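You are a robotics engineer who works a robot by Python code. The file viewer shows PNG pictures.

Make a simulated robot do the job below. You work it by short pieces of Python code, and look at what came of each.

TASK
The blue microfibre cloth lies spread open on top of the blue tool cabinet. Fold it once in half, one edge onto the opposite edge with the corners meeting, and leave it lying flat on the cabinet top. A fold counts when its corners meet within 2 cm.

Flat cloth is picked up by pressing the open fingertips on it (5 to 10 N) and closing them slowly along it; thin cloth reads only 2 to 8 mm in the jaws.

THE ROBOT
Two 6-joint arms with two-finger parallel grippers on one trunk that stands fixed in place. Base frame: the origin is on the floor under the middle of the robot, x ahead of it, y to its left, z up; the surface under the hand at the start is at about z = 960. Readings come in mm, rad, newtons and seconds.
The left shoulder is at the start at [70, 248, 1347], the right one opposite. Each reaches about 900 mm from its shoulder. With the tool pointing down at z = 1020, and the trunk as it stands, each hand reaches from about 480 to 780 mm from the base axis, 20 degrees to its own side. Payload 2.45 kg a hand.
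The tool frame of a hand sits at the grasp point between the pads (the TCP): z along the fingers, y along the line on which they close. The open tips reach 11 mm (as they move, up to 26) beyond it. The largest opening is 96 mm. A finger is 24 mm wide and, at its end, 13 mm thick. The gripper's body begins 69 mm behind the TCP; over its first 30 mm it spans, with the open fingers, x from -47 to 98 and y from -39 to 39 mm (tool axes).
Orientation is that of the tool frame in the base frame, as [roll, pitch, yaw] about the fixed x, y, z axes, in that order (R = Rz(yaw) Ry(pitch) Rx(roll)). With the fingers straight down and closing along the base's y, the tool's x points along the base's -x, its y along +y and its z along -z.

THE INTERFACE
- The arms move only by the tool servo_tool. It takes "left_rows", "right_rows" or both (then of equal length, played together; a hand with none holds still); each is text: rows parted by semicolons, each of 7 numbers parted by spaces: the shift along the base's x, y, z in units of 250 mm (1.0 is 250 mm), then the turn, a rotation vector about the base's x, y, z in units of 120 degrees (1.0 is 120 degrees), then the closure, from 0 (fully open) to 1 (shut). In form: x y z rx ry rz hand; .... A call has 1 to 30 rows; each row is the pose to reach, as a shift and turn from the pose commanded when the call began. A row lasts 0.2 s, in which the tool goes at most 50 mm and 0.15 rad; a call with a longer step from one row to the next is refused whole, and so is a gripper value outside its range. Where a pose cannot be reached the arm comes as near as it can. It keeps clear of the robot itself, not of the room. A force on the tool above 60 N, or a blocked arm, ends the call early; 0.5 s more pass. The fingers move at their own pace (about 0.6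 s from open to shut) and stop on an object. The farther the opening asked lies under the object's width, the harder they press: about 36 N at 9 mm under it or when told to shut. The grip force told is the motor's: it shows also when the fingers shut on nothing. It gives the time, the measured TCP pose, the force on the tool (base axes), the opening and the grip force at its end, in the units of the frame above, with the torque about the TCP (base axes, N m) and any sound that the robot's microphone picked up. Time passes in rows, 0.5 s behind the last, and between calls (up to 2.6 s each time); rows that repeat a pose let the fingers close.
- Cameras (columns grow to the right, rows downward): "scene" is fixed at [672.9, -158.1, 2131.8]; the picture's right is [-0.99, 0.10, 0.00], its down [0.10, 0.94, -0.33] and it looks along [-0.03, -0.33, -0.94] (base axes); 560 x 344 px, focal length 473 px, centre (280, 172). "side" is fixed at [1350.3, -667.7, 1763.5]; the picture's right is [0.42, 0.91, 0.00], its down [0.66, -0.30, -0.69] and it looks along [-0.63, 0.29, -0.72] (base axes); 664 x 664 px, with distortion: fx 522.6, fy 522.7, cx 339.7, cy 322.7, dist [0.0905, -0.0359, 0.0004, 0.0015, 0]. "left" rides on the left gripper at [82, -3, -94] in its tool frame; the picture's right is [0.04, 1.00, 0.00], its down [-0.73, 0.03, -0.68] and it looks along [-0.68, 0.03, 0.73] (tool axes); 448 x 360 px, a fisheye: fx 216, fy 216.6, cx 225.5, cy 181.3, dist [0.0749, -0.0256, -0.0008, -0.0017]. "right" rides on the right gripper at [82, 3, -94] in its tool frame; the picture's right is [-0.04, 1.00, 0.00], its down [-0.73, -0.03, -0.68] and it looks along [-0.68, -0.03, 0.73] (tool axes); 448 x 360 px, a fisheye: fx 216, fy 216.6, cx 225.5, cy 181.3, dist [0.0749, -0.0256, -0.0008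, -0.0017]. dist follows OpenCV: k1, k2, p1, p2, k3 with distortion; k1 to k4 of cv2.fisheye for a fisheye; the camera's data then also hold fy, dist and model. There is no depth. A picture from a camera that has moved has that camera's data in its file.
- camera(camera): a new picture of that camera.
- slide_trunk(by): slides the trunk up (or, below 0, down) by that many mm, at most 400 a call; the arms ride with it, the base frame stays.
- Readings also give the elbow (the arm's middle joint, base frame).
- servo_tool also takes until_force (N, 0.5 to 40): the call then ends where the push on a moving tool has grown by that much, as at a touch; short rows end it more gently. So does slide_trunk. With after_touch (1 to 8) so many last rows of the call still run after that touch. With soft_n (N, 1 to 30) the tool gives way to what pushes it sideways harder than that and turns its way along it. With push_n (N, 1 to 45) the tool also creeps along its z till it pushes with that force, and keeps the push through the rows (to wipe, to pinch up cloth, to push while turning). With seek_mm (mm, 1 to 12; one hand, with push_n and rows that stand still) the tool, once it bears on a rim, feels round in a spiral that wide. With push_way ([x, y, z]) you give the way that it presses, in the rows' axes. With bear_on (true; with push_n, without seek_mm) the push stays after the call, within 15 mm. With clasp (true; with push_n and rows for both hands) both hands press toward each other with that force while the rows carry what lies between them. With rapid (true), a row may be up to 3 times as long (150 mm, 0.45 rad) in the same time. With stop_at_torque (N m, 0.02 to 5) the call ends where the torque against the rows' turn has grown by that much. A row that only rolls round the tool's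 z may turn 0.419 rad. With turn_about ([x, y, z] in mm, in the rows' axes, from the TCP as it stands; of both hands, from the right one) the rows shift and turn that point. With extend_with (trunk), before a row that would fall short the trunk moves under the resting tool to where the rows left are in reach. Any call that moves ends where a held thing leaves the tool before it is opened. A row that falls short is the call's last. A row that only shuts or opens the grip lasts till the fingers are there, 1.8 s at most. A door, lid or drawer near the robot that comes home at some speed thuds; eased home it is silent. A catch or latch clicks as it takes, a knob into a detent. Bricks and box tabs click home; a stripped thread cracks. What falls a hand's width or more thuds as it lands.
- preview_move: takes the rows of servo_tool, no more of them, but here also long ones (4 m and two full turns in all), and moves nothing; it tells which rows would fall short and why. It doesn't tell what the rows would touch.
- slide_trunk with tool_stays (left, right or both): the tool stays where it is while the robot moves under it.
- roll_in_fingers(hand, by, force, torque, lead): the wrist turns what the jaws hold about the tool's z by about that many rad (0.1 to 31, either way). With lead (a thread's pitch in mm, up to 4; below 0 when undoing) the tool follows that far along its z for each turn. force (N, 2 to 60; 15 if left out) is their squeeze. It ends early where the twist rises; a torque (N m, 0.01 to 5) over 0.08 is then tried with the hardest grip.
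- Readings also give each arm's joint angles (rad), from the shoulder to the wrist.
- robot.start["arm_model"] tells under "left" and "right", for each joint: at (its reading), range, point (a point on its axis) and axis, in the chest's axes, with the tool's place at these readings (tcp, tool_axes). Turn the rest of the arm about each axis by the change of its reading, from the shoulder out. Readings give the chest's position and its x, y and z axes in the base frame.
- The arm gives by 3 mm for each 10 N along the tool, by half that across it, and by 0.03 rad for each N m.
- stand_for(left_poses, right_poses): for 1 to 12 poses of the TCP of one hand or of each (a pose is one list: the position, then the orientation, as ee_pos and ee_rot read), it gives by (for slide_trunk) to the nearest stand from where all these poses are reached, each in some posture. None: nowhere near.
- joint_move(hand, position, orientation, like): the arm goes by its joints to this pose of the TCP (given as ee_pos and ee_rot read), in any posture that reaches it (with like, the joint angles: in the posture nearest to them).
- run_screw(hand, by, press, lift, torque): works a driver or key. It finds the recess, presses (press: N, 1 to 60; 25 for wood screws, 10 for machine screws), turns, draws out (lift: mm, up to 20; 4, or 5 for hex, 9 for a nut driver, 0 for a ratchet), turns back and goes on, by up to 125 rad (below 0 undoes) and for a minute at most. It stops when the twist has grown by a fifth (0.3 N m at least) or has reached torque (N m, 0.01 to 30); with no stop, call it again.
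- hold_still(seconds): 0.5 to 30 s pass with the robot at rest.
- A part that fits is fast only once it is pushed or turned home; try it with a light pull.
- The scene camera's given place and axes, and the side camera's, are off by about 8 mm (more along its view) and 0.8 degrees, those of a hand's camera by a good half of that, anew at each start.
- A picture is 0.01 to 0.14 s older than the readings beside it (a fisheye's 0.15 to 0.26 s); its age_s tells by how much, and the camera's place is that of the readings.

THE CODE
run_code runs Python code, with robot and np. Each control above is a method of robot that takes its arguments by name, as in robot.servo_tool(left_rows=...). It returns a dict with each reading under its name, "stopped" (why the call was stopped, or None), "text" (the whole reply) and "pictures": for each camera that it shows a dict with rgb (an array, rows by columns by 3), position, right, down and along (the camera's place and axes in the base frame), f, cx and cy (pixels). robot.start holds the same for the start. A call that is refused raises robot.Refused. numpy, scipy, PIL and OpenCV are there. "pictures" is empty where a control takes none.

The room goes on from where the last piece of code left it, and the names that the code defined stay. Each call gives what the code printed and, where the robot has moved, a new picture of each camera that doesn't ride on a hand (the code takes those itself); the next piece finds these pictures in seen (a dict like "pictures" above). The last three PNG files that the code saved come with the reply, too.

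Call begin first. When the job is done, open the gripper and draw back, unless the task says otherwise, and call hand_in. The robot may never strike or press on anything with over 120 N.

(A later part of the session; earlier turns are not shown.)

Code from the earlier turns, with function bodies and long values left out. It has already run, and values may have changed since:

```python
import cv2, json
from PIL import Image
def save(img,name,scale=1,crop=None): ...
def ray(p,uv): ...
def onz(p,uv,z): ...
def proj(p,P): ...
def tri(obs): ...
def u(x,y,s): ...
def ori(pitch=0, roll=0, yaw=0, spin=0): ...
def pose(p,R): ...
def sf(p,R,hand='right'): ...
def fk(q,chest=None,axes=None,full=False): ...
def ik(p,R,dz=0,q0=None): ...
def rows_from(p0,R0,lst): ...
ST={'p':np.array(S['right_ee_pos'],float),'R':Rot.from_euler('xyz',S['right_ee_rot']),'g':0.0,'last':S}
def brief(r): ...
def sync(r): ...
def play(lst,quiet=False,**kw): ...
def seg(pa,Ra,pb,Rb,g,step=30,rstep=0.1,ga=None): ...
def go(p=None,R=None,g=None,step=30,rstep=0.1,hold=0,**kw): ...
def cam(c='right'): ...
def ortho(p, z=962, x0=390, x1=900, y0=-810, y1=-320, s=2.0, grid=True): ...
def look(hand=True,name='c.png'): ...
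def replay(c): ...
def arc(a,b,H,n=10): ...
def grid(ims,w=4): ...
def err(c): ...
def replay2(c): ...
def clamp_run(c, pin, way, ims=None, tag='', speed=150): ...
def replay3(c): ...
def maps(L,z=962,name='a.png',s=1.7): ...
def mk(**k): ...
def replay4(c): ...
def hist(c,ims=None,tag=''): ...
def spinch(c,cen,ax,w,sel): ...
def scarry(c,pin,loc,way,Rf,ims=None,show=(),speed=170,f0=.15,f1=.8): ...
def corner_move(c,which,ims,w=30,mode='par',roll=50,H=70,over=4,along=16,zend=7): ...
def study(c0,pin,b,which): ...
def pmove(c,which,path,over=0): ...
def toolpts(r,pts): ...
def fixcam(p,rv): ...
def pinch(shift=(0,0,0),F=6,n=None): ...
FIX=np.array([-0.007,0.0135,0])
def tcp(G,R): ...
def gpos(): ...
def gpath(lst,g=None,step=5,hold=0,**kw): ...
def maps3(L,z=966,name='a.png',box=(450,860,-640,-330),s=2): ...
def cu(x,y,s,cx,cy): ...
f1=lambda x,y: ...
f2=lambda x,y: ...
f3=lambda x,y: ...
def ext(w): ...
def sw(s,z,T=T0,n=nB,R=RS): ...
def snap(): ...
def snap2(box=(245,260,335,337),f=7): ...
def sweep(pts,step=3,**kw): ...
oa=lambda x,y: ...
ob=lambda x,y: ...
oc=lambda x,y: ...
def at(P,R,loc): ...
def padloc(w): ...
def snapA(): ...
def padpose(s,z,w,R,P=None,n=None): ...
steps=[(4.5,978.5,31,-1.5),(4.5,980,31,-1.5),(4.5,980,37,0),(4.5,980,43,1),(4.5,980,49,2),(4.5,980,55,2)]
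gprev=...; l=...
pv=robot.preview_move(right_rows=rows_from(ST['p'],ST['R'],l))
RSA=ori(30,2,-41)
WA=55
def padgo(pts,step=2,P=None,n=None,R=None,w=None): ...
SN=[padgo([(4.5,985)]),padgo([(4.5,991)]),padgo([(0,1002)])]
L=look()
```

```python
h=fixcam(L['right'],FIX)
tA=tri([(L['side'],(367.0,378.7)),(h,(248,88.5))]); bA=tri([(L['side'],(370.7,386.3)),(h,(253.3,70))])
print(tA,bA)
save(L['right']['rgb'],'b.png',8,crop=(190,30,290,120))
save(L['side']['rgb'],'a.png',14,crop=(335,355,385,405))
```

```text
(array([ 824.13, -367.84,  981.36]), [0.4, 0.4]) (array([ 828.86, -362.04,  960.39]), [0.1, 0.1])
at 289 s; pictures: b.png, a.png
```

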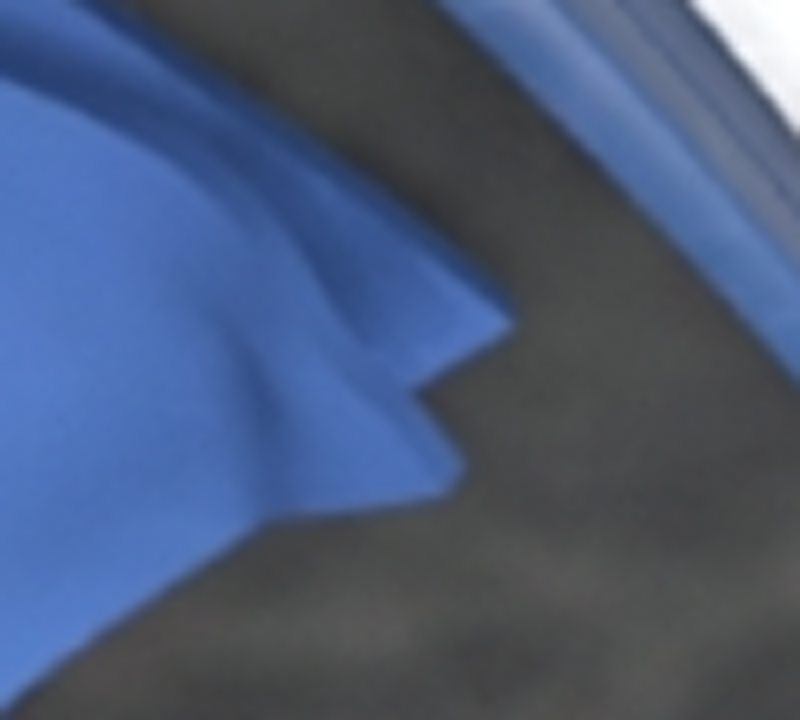

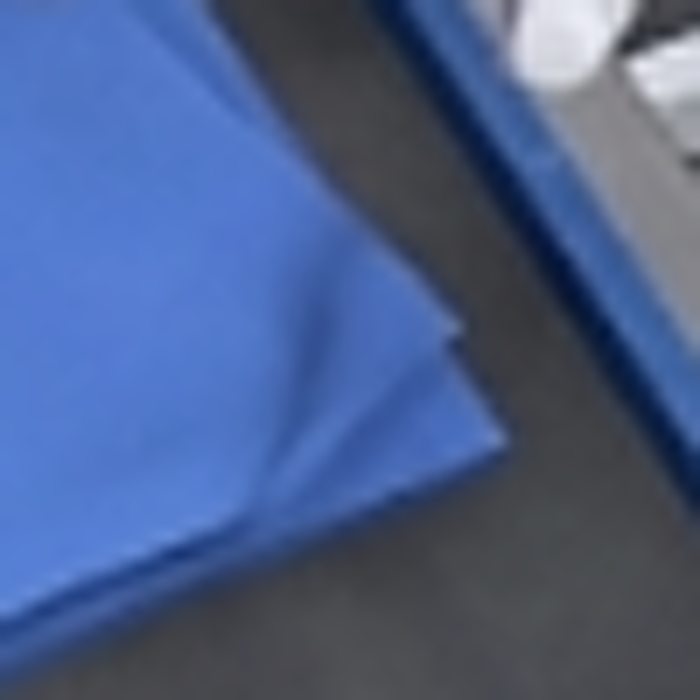

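```python
a0=snapA()
r=robot.hold_still(seconds=15)
a1=snapA()
Image.fromarray(np.vstack([a0,a1])).save('a.png')
```

```text
at 304 s; pictures: scene, side, a.png
```

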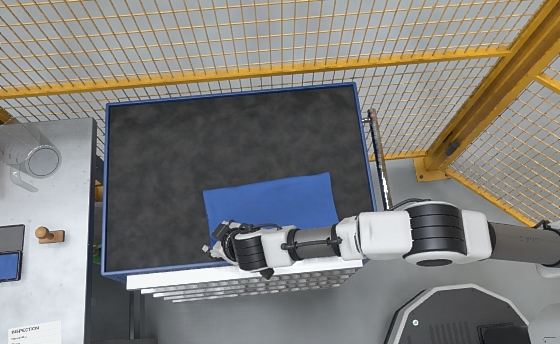

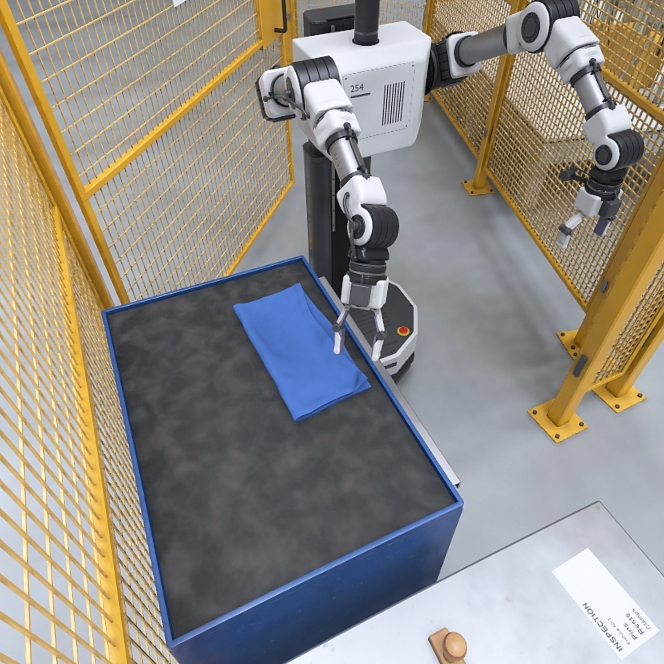

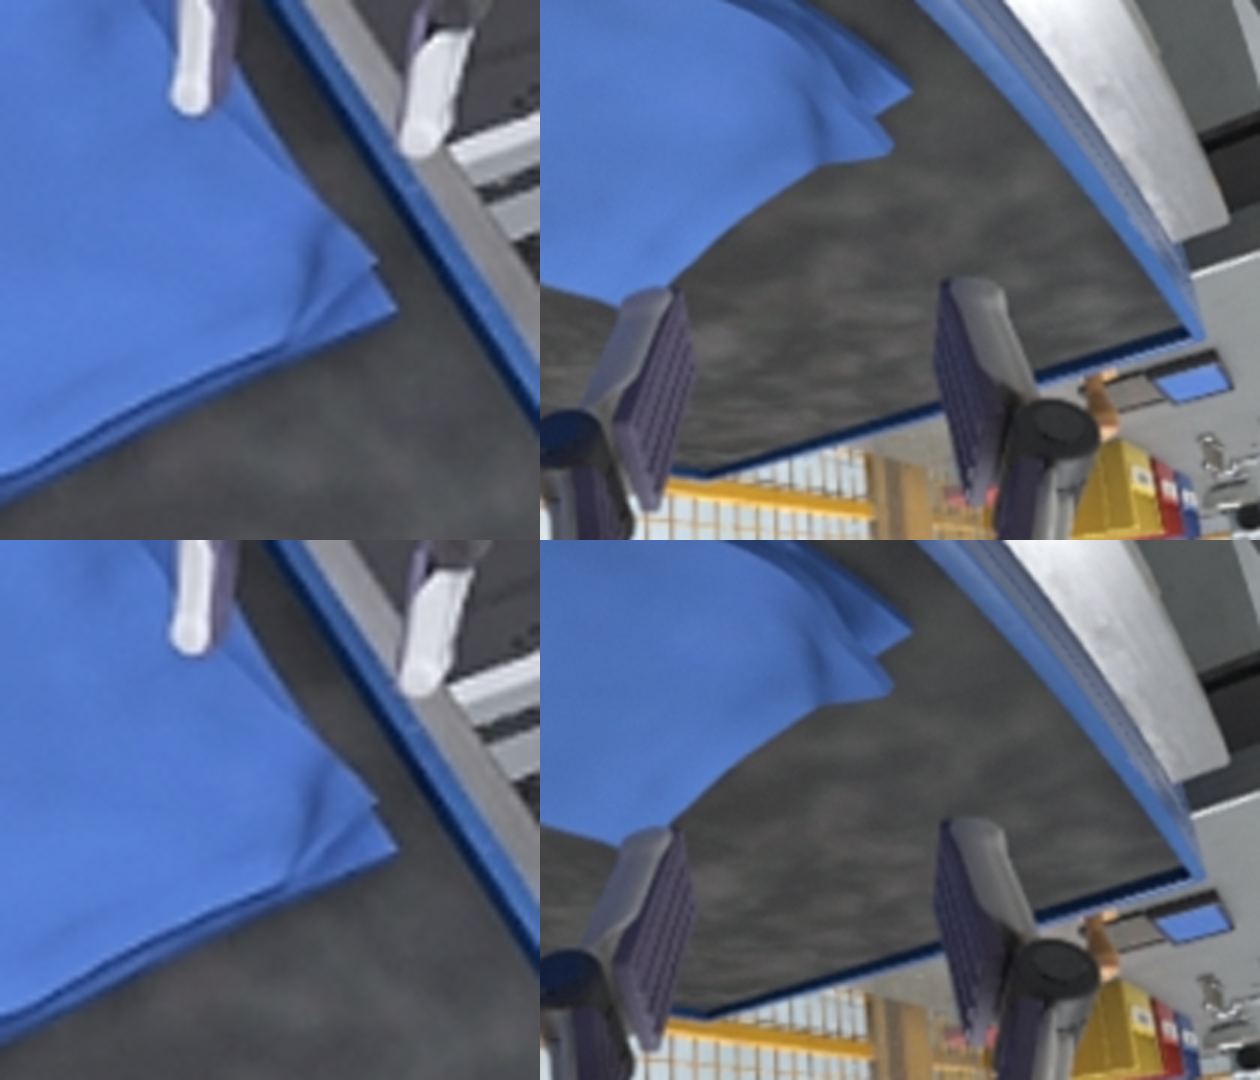

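```python
RP=ori(29,0,-41)
r=go(g=1.0,hold=4,quiet=True)
r=gpath([((815,-377,45),RP),((815,-377,30),RP)],step=6,hold=1)
SN=[snapA()]
r=gpath([((817,-375.5,16),RP)],step=2.5,hold=1)
SN.append(snapA())
Image.fromarray(np.vstack(SN)).save('a.png')
```

```text
t 307.4 stop: None | p [ 809.9 -371.2 1014.7] z [ 0.37 -0.32 -0.87] y [ 0.65  0.76 -0.  ] F [-0.3, 0.1, -0.6] w 0.1 gf 29.4
    {"right joints allow a turn about the tool's z of": [2.094, -3.84]}
G [ 815.16 -375.85   28.97] [1.927, 0.093, 0.0, 0.778, -0.473, -0.77, 0.899]
t 309.1 stop: None | p [ 811.9 -369.5 1001.2] z [ 0.37 -0.32 -0.87] y [ 0.65  0.76 -0.  ] F [0.5, 0.9, 0.3] w 0.1 gf 29.1
    {"right joints allow a turn about the tool's z of": [2.094, -3.84]}
G [ 817.16 -374.15   15.47] [1.895, 0.087, 0.0, 0.754, -0.471, -0.764, 0.906]
at 309 s; pictures: scene, side, a.png
```

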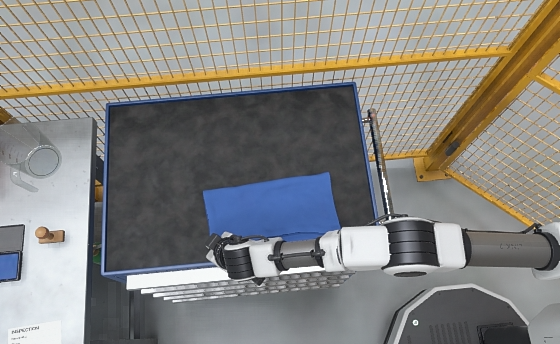

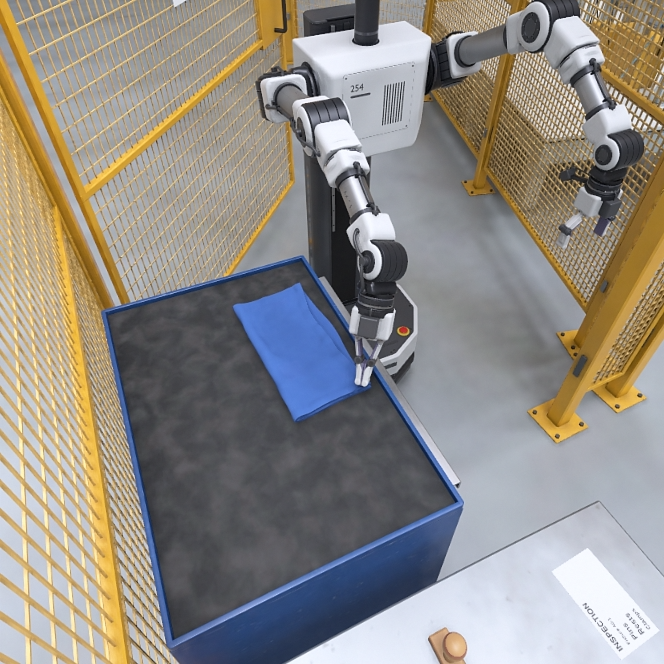

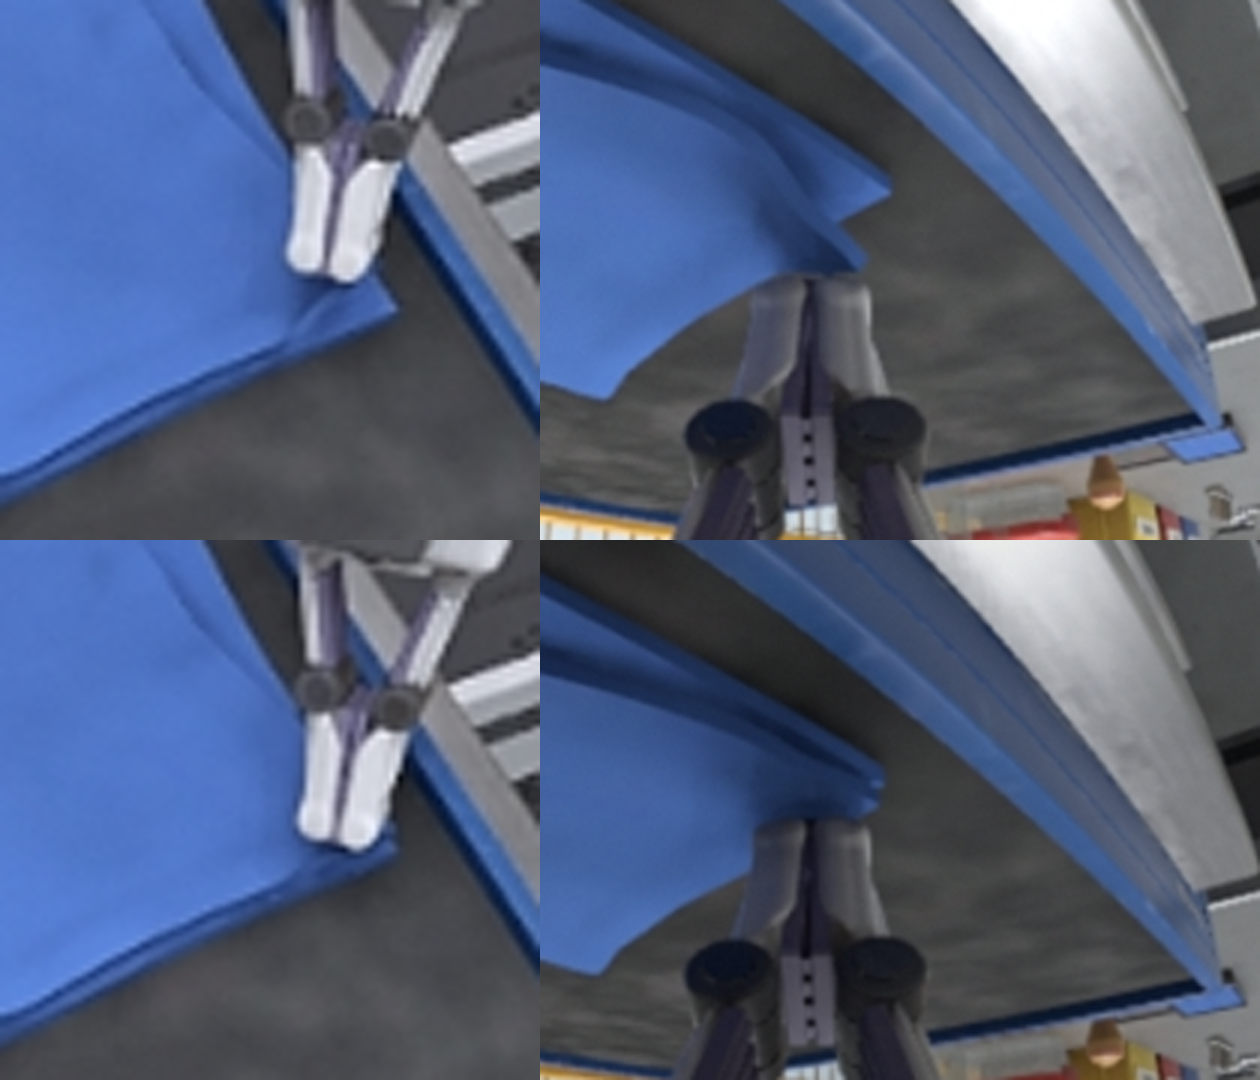

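```python
r=gpath([((817,-375.5,4),RP)],step=1.2,until_force=5)
SN=[snapA()]
r=robot.hold_still(seconds=3);print(r['right_wrist_force'],r['right_ee_pos'],r.get('right_mean force'))
r=go(ST['p']+[0,0,14],step=2,hold=1);SN.append(snapA())
r=go(ST['p']+[0,0,25],step=5,hold=3);SN.append(snapA())
Image.fromarray(np.vstack(SN)).save('a.png')
```

```text
t 312.1 stop: stopped in row 10 (right hand): the force on the tool changed by as much as was asked; the commanded pose now lies on the row's line, as far along as the tool got | p [ 810.8 -368.9  993.5] z [ 0.37 -0.32 -0.87] y [ 0.65  0.76 -0.  ] F [0.1, 0.4, 2.2] w 0.1 gf 28.6
    {"right joints allow a turn about the tool's z of": [2.094, -3.84], 'stopped in row 10 (right hand)': "the force on the tool changed by as much as was asked; the commanded pose now lies on the row's line, as far along as the tool got"}
G [ 816.13 -373.55    7.78] [1.883, 0.087, 0.0, 0.756, -0.476, -0.752, 0.915]
[-0.4, -0.6, 3.5] [810.8, -368.9, 993.4] [-0.18, -0.13, 2.63]
t 316.7 stop: None | p [ 812.8 -368.8 1006.2] z [ 0.37 -0.32 -0.87] y [ 0.65  0.76 -0.  ] F [0.1, 0.2, 1.3] w 0.1 gf 28.8
    {"right joints allow a turn about the tool's z of": [2.094, -3.84]}
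t 318.4 stop: None | p [ 812.6 -369.1 1029.7] z [ 0.37 -0.32 -0.87] y [ 0.65  0.76 -0.  ] F [0.1, -0.5, 0.7] w 0.1 gf 29.1
    {'left_mean force': [0.05, 0.46, 0.01], 'right_mean force': [-0.1, -0.4, -0.22], "right joints allow a turn about the tool's z of": [2.094, -3.84]}
at 318 s; pictures: scene, side, a.png
```

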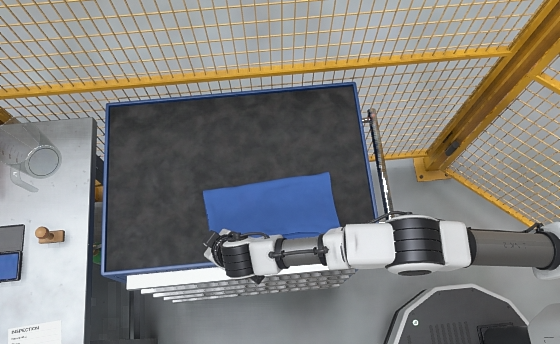

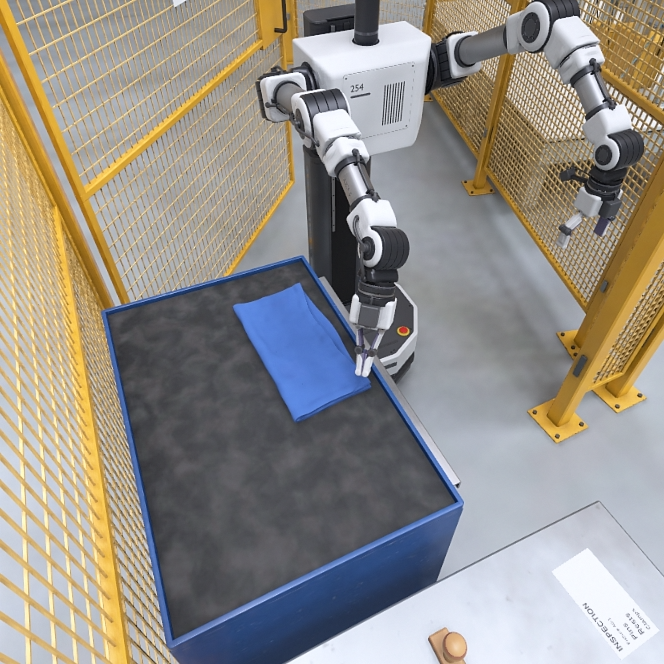

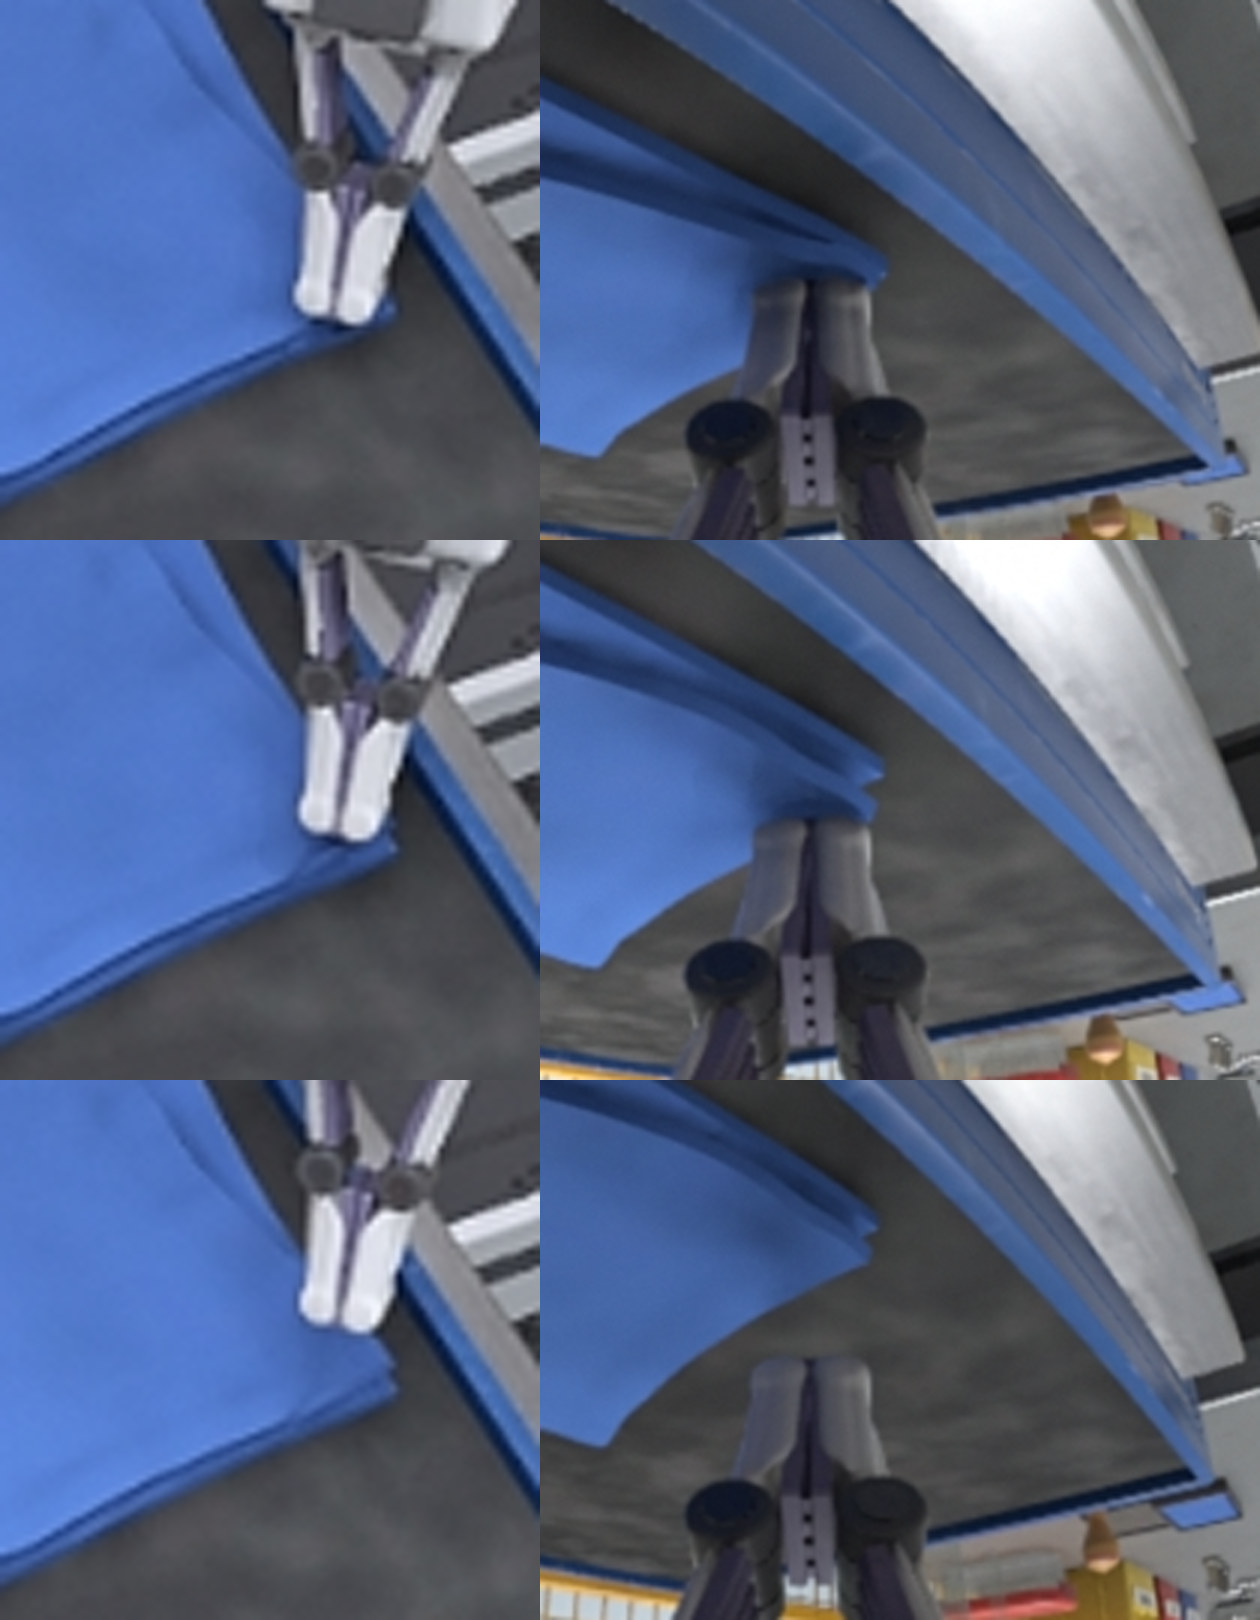

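```python
L=look(); h=fixcam(L['right'],FIX)
f=lambda u,v:(305+u/6-0.5,335+v/6-0.5); g_=lambda u,v:(130+(u-540)/3-0.5,40+v/3-0.5)
tA=tri([(L['side'],f(395,283)),(h,g_(871,176))]); bA=tri([(L['side'],f(397,309)),(h,g_(878,146))])
print(tA,bA,np.linalg.norm(tA[0]-bA[0]))
r=go(ST['p']+[-20,0,40],step=15,quiet=True)
RB=ori(8,0,-10)
pv=robot.preview_move(right_rows=rows_from(ST['p'],ST['R'],[(np.array([700,-380,1075.]),ori(18,0,-25),0),(np.array([570,-375,1060.]),RB,0)]));print(pv['text'][:300])
r=go(np.array([700,-380,1075.]),ori(18,0,-25),g=0.0,step=25,quiet=True)
r=go(np.array([570,-375,1060.]),RB,step=25,hold=3)
L=look(); maps3(L,966,name='a.png',box=(450,880,-660,-330),s=1.8)
```

```text
(array([ 826.56, -362.62,  972.48]), [0.5, 0.5]) (array([ 829.02, -362.18,  961.6 ]), [0.0, 0.0]) 11.162039339238609
every row is in reach
t 322.8 stop: None | p [ 569.1 -374.5 1057. ] z [ 0.13 -0.02 -0.99] y [ 0.18  0.98 -0.  ] F [0.3, -1.0, 0.6] w 96.1 gf 0.0
    {'left_mean force': [0.09, -0.34, 0.26], 'right_mean force': [-0.69, -0.2, -0.04], "right joints allow a turn about the tool's z of": [2.618, -3.316]}
at 323 s; pictures: scene, side, c.png, b.png, a.png
```

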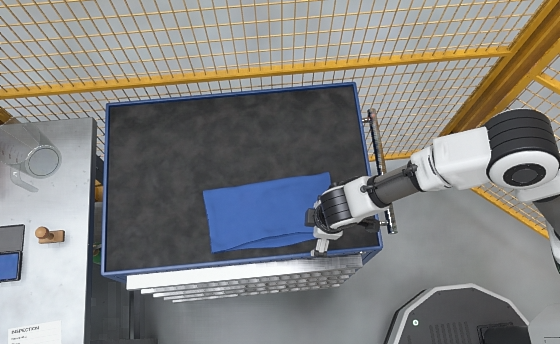

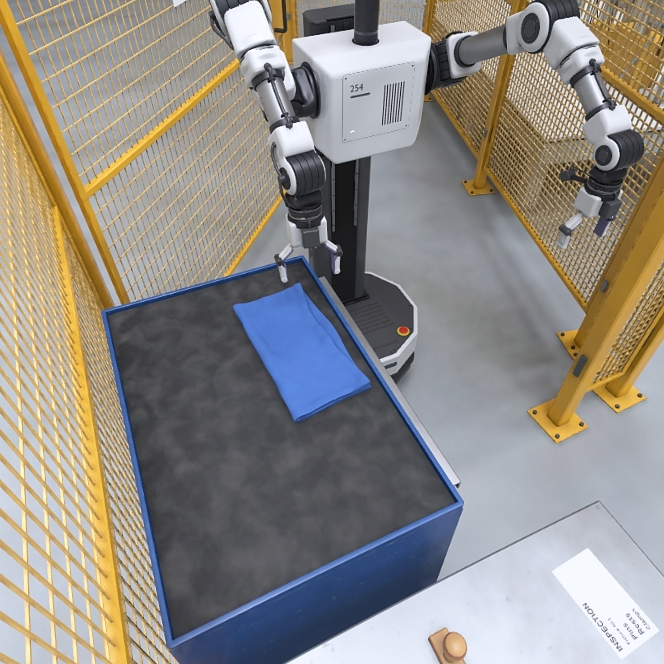

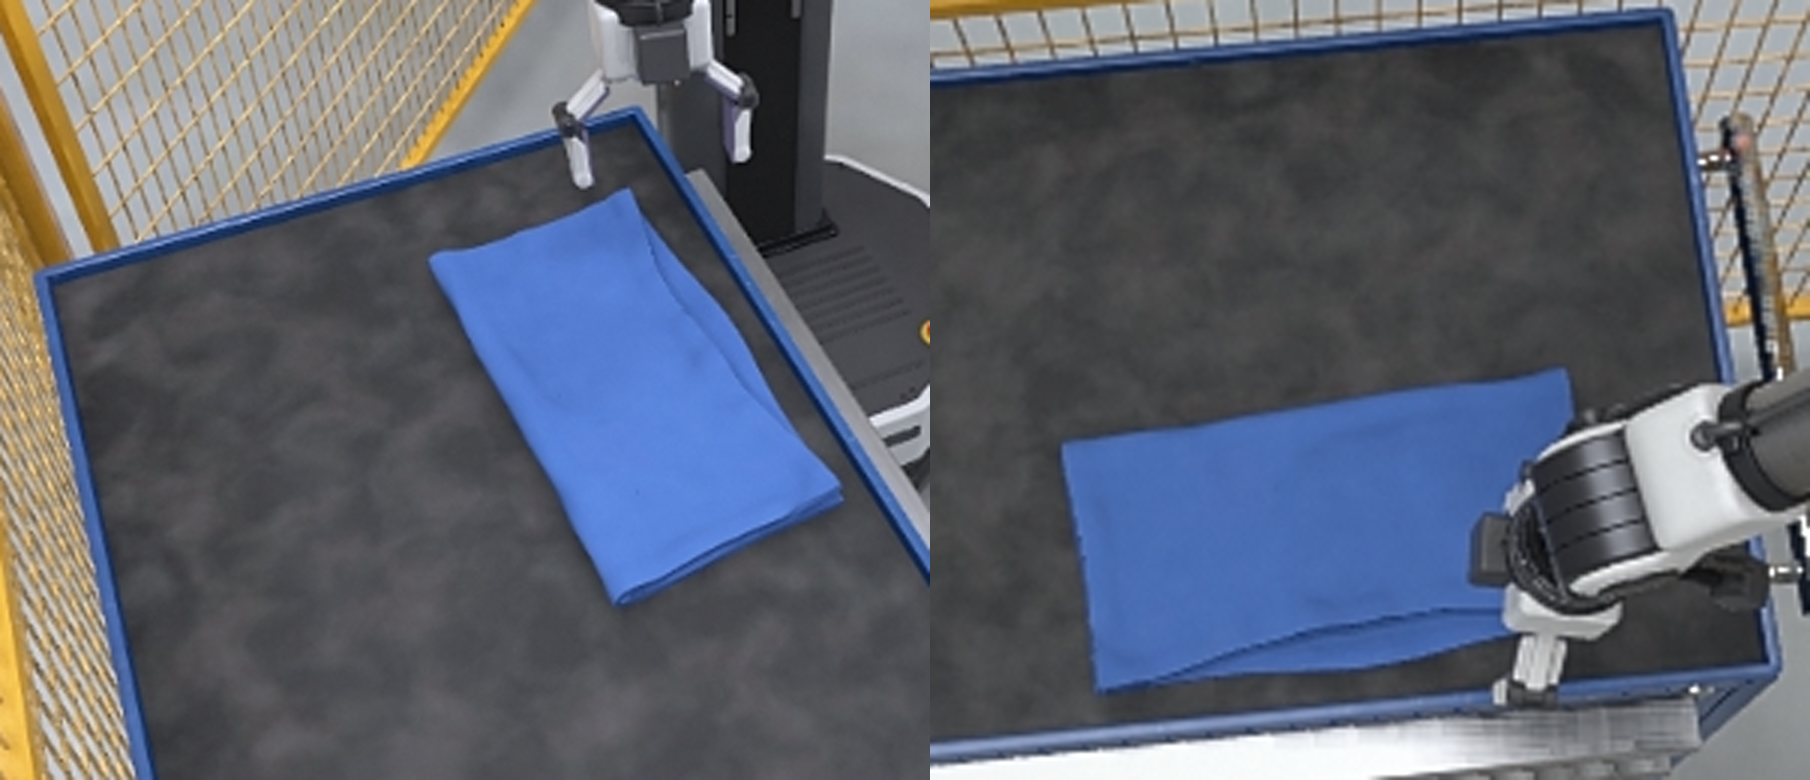

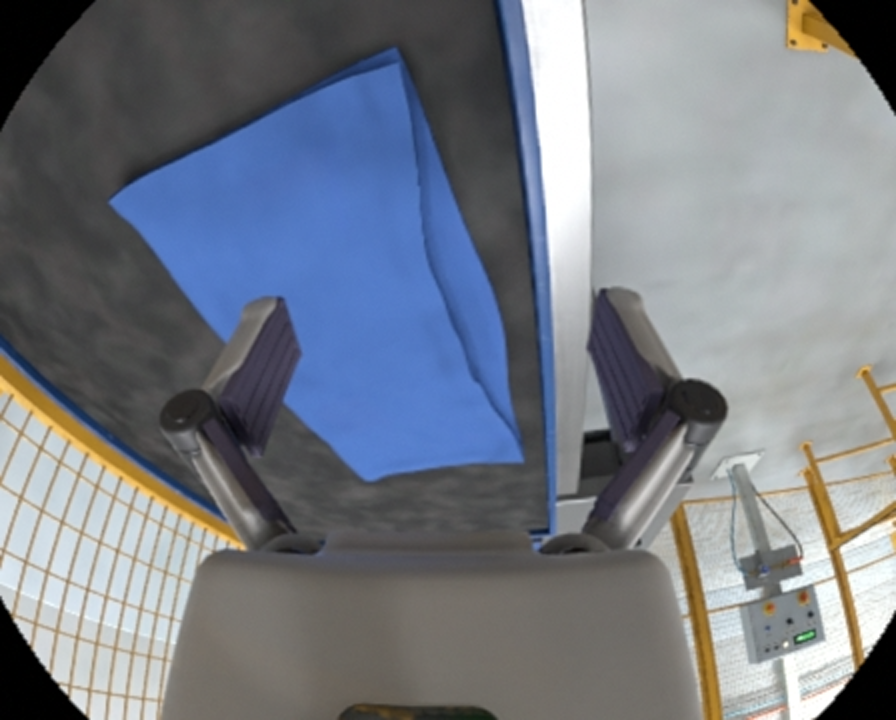

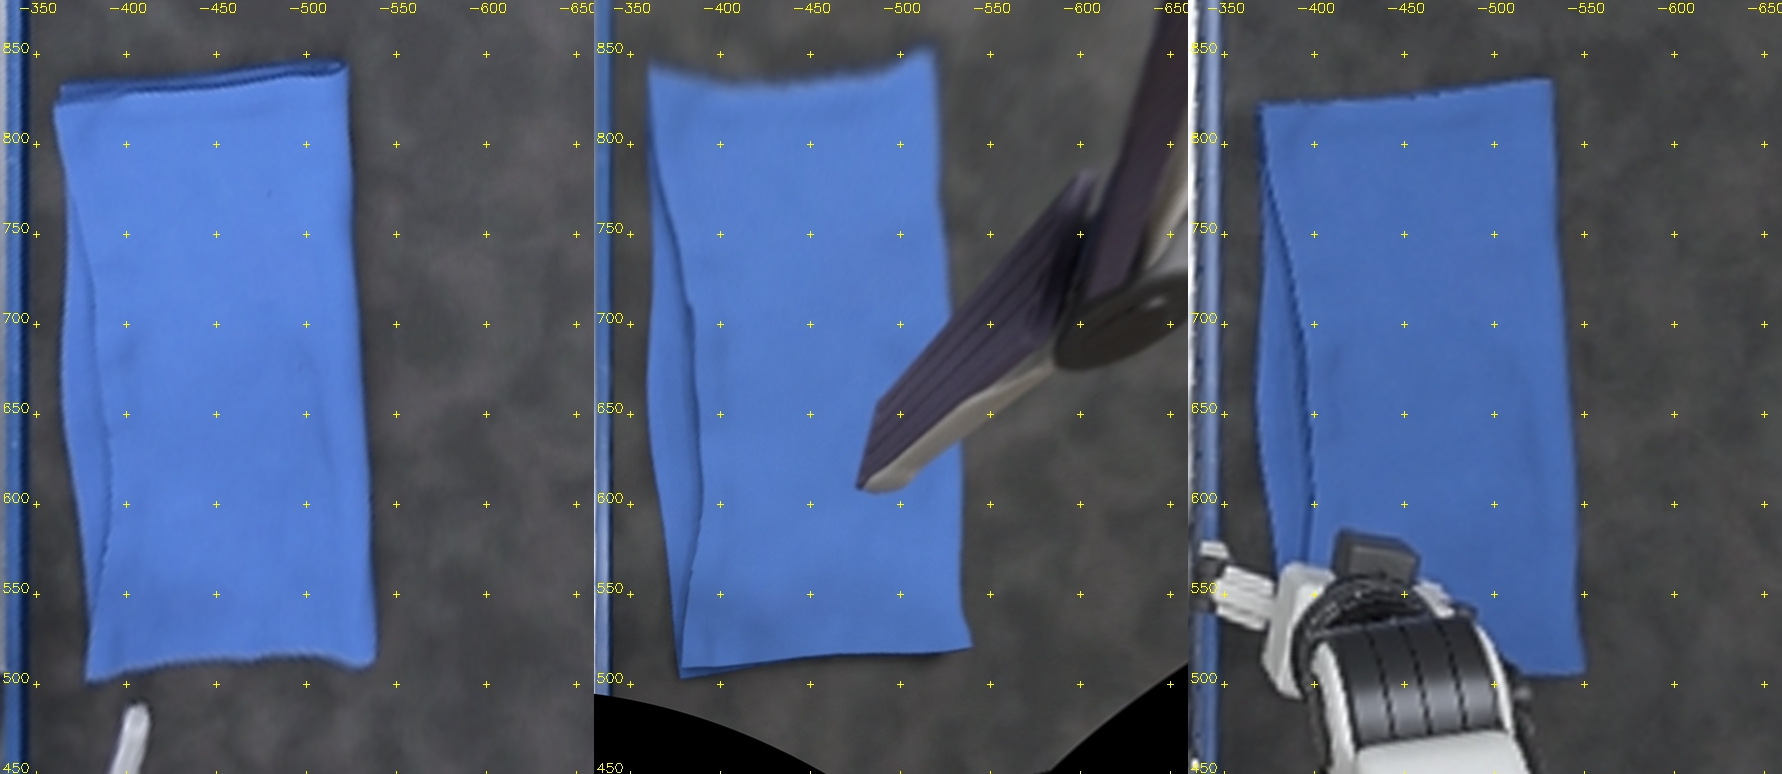

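```python
save(L['right']['rgb'],'c.png',8,crop=(140,10,240,90))
RV=ori(28,0,-85)
way=[(np.array([610,-355,1070.]),ori(15,0,-48),0),(np.array([655,-345,1060.]),RV,0),(np.array([655,-345,1015.]),RV,0)]
pv=robot.preview_move(right_rows=rows_from(ST['p'],ST['R'],way));print(pv['text'][:400])
if 'every row' in pv['text']:
    r=go(way[0][0],way[0][1],step=25,quiet=True)
    r=go(way[1][0],way[1][1],step=25,quiet=True)
    r=go(way[2][0],way[2][1],step=12,hold=3)
    h=cam();print(h['position']);save(h['rgb'],'b.png',3)
    save(ortho(fixcam(h,FIX),961,x0=450,x1=880,y0=-700,y1=-330,s=2),'a.png')
```

```text
every row is in reach
t 328.8 stop: None | p [ 655.3 -343.7 1014.7] z [ 0.04 -0.47 -0.88] y [1.   0.08 0.  ] F [-0.3, 0.3, 0.0] w 96.1 gf 0.2
    {'left_mean force': [0.28, 0.0, 0.14], 'right_mean force': [-0.28, 0.05, -0.38], "right joints allow a turn about the tool's z of": [1.047, -4.887]}
[ 647.9 -228.5 1059.9]
at 329 s; pictures: scene, side, c.png, b.png, a.png
```

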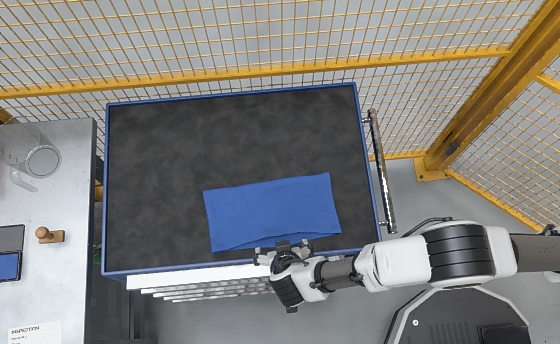

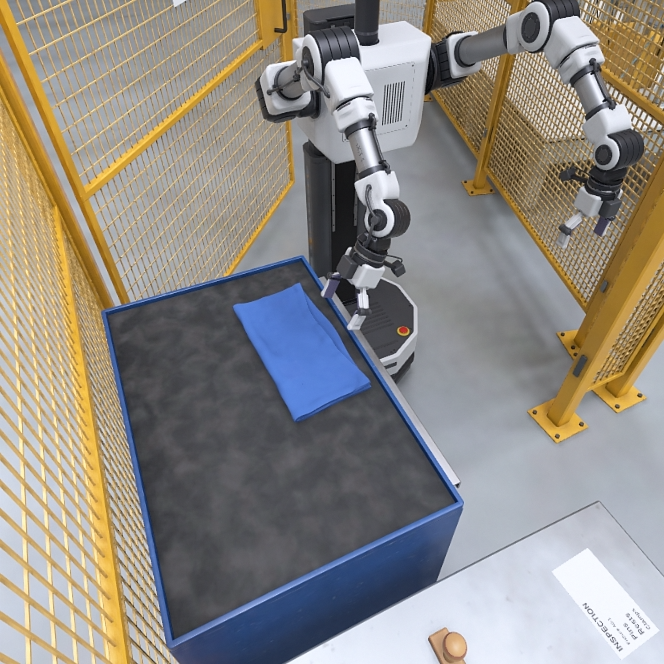

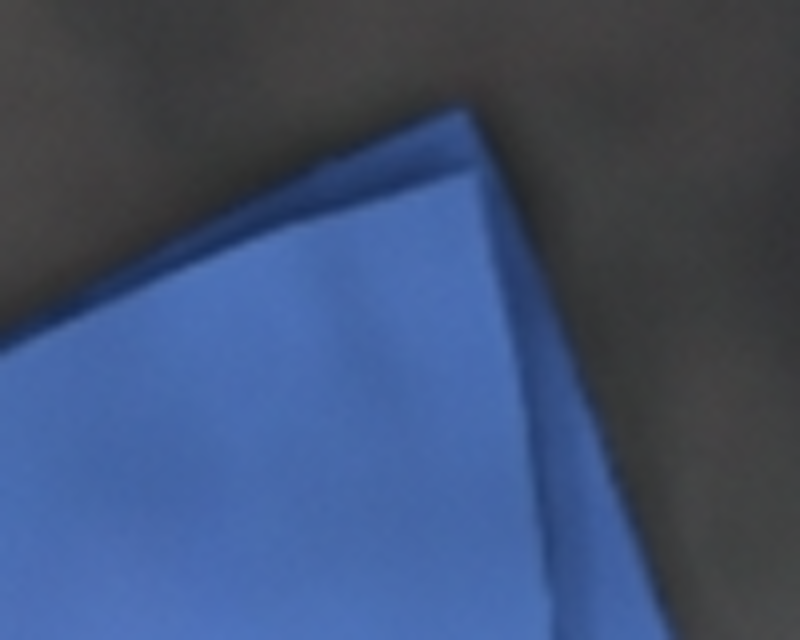

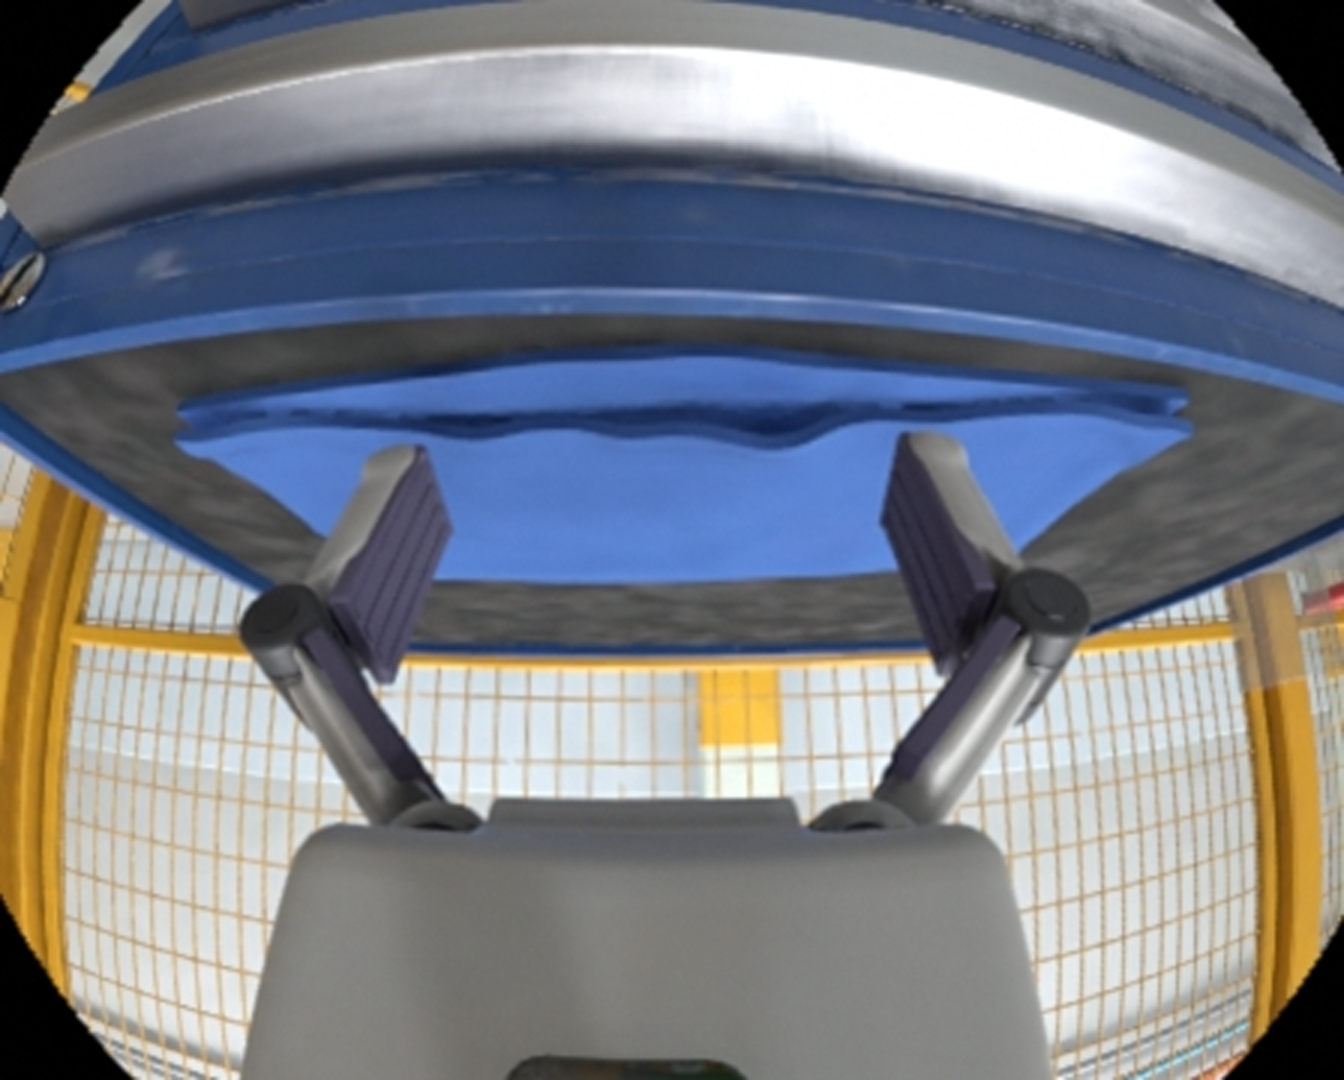

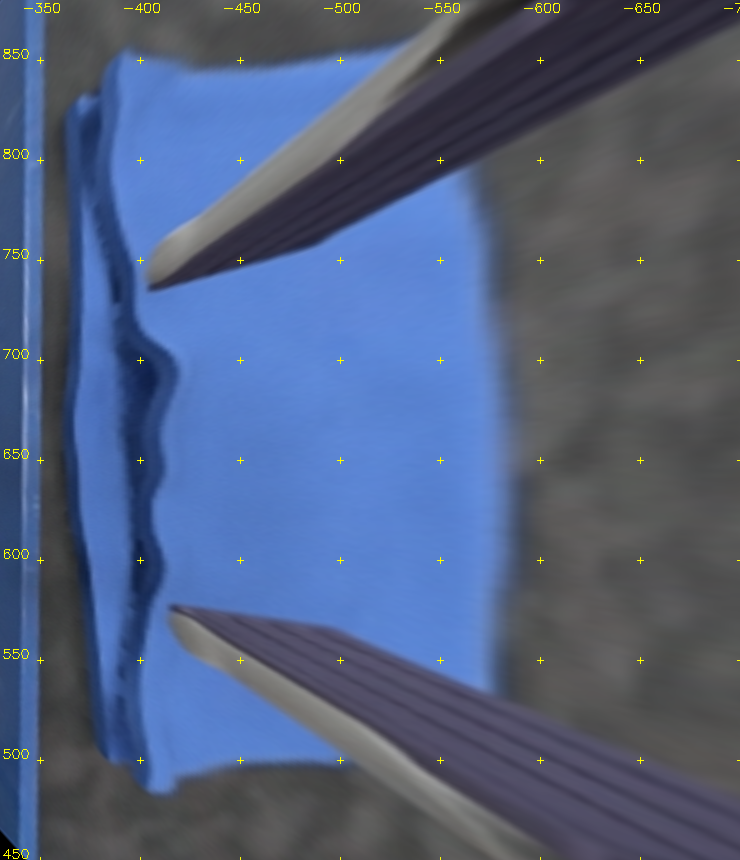

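```python
hl=fixcam(h,FIX); ht=fixcam(L['right'],FIX)
c=lambda u,v:(140+u/8-0.5,10+v/8-0.5)
Image.fromarray(np.hstack([cv2.resize(h['rgb'][120:170,45:105],None,fx=12,fy=12,interpolation=cv2.INTER_CUBIC),cv2.resize(h['rgb'][115:165,355:415],None,fx=12,fy=12,interpolation=cv2.INTER_CUBIC)])).save('a.png')
d=lambda u,v:(u/3-0.5,v/3-0.5)
tB=tri([(ht,c(478,174)),(hl,d(176,443))]); bB=tri([(ht,c(466,110)),(hl,d(177,414))])
print(tB,bB,tB[0]-bB[0],np.linalg.norm(tB[0]-bB[0]))
sd=cam('side')
tA=tri([(sd,f(395,283)),(hl,d(1192,435))]); bA=tri([(sd,f(397,309)),(hl,d(1187,403))])
print(tA,bA,tA[0]-bA[0],np.linalg.norm(tA[0]-bA[0]))
```

```text
(array([ 508.29, -377.75,  975.67]), [0.9, 0.9]) (array([ 504.05, -378.82,  964.83]), [1.0, 1.0]) [ 4.23  1.06 10.85] 11.694231228560266
(array([ 826.52, -365.5 ,  974.93]), [3.0, 3.0]) (array([ 828.44, -364.93,  963.33]), [2.7, 2.7]) [-1.93 -0.56 11.6 ] 11.771571436212977
at 329 s; pictures: a.png
```

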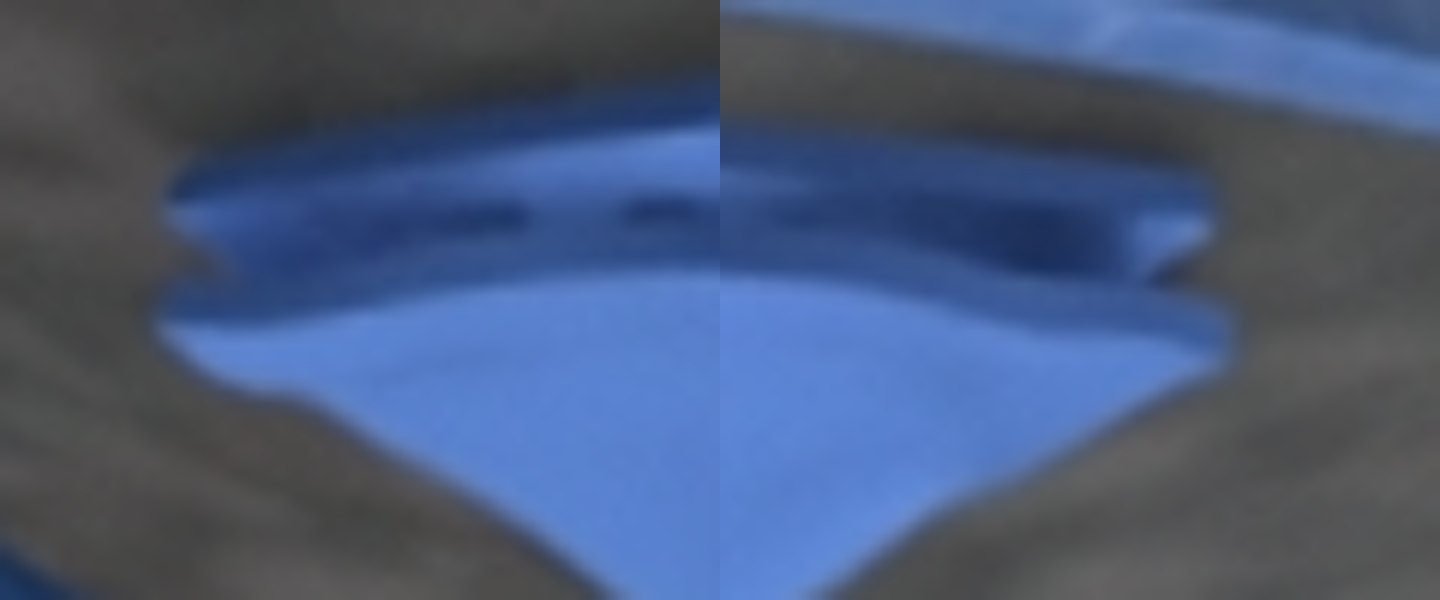

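```python
def pat(x,y,R,g=1.0,F=4,zh=1030,hold=1.0):
    loc=np.array([0,0,25.4])
    top=at([x,y,zh-25.4+15],R,loc)
    way=[(top,R,g),(at([x,y,966],R,loc),R,g)]
    pv=robot.preview_move(right_rows=rows_from(ST['p'],ST['R'],way))
    if 'every row' not in pv['text']: print(pv['text']);return
    go(top,R,g,step=25,hold=1,quiet=True)
    go(at([x,y,984],R,loc),step=8,hold=1,quiet=True)
    r=go(at([x,y,964],R,loc),step=1.5,until_force=F,quiet=True)
    print('touch',toolpts(r,loc),r['right_wrist_force'],bool(r['stopped']))
    robot.hold_still(seconds=hold)
    go(ST['p']+[0,0,12],step=3,quiet=True)
    r=go(top,step=10,hold=1,quiet=True)
r=go(ST['p']+[0,0,45],step=15,quiet=True)
r=go(np.array([660,-385,1060.]),ori(10,0,-45),g=1.0,step=25,quiet=True)
pat(690,-394,ori(8,0,-20))
pat(516,-386,ori(0,0,0))
r=go(np.array([570,-375,1060.]),RB,g=0,step=20,hold=3)
L=look(); maps3(L,966,name='a.png',box=(450,880,-660,-330),s=1.8)
```

```text
touch [ 690.02 -395.15  966.93] [0.9, -1.2, 1.8] True
touch [ 515.68 -385.64  965.8 ] [0.3, -0.9, 2.5] True
t 353.7 stop: None | p [ 571.7 -374.4 1060.6] z [ 0.13 -0.02 -0.99] y [0.17 0.99 0.  ] F [-0.6, -0.5, -0.1] w 95.9 gf 0.0
    {'left_mean force': [-0.01, 0.03, -0.03], 'right_mean force': [0.38, 0.08, 0.35], "right joints allow a turn about the tool's z of": [2.618, -3.316]}
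at 354 s; pictures: scene, side, c.png, b.png, a.png
```

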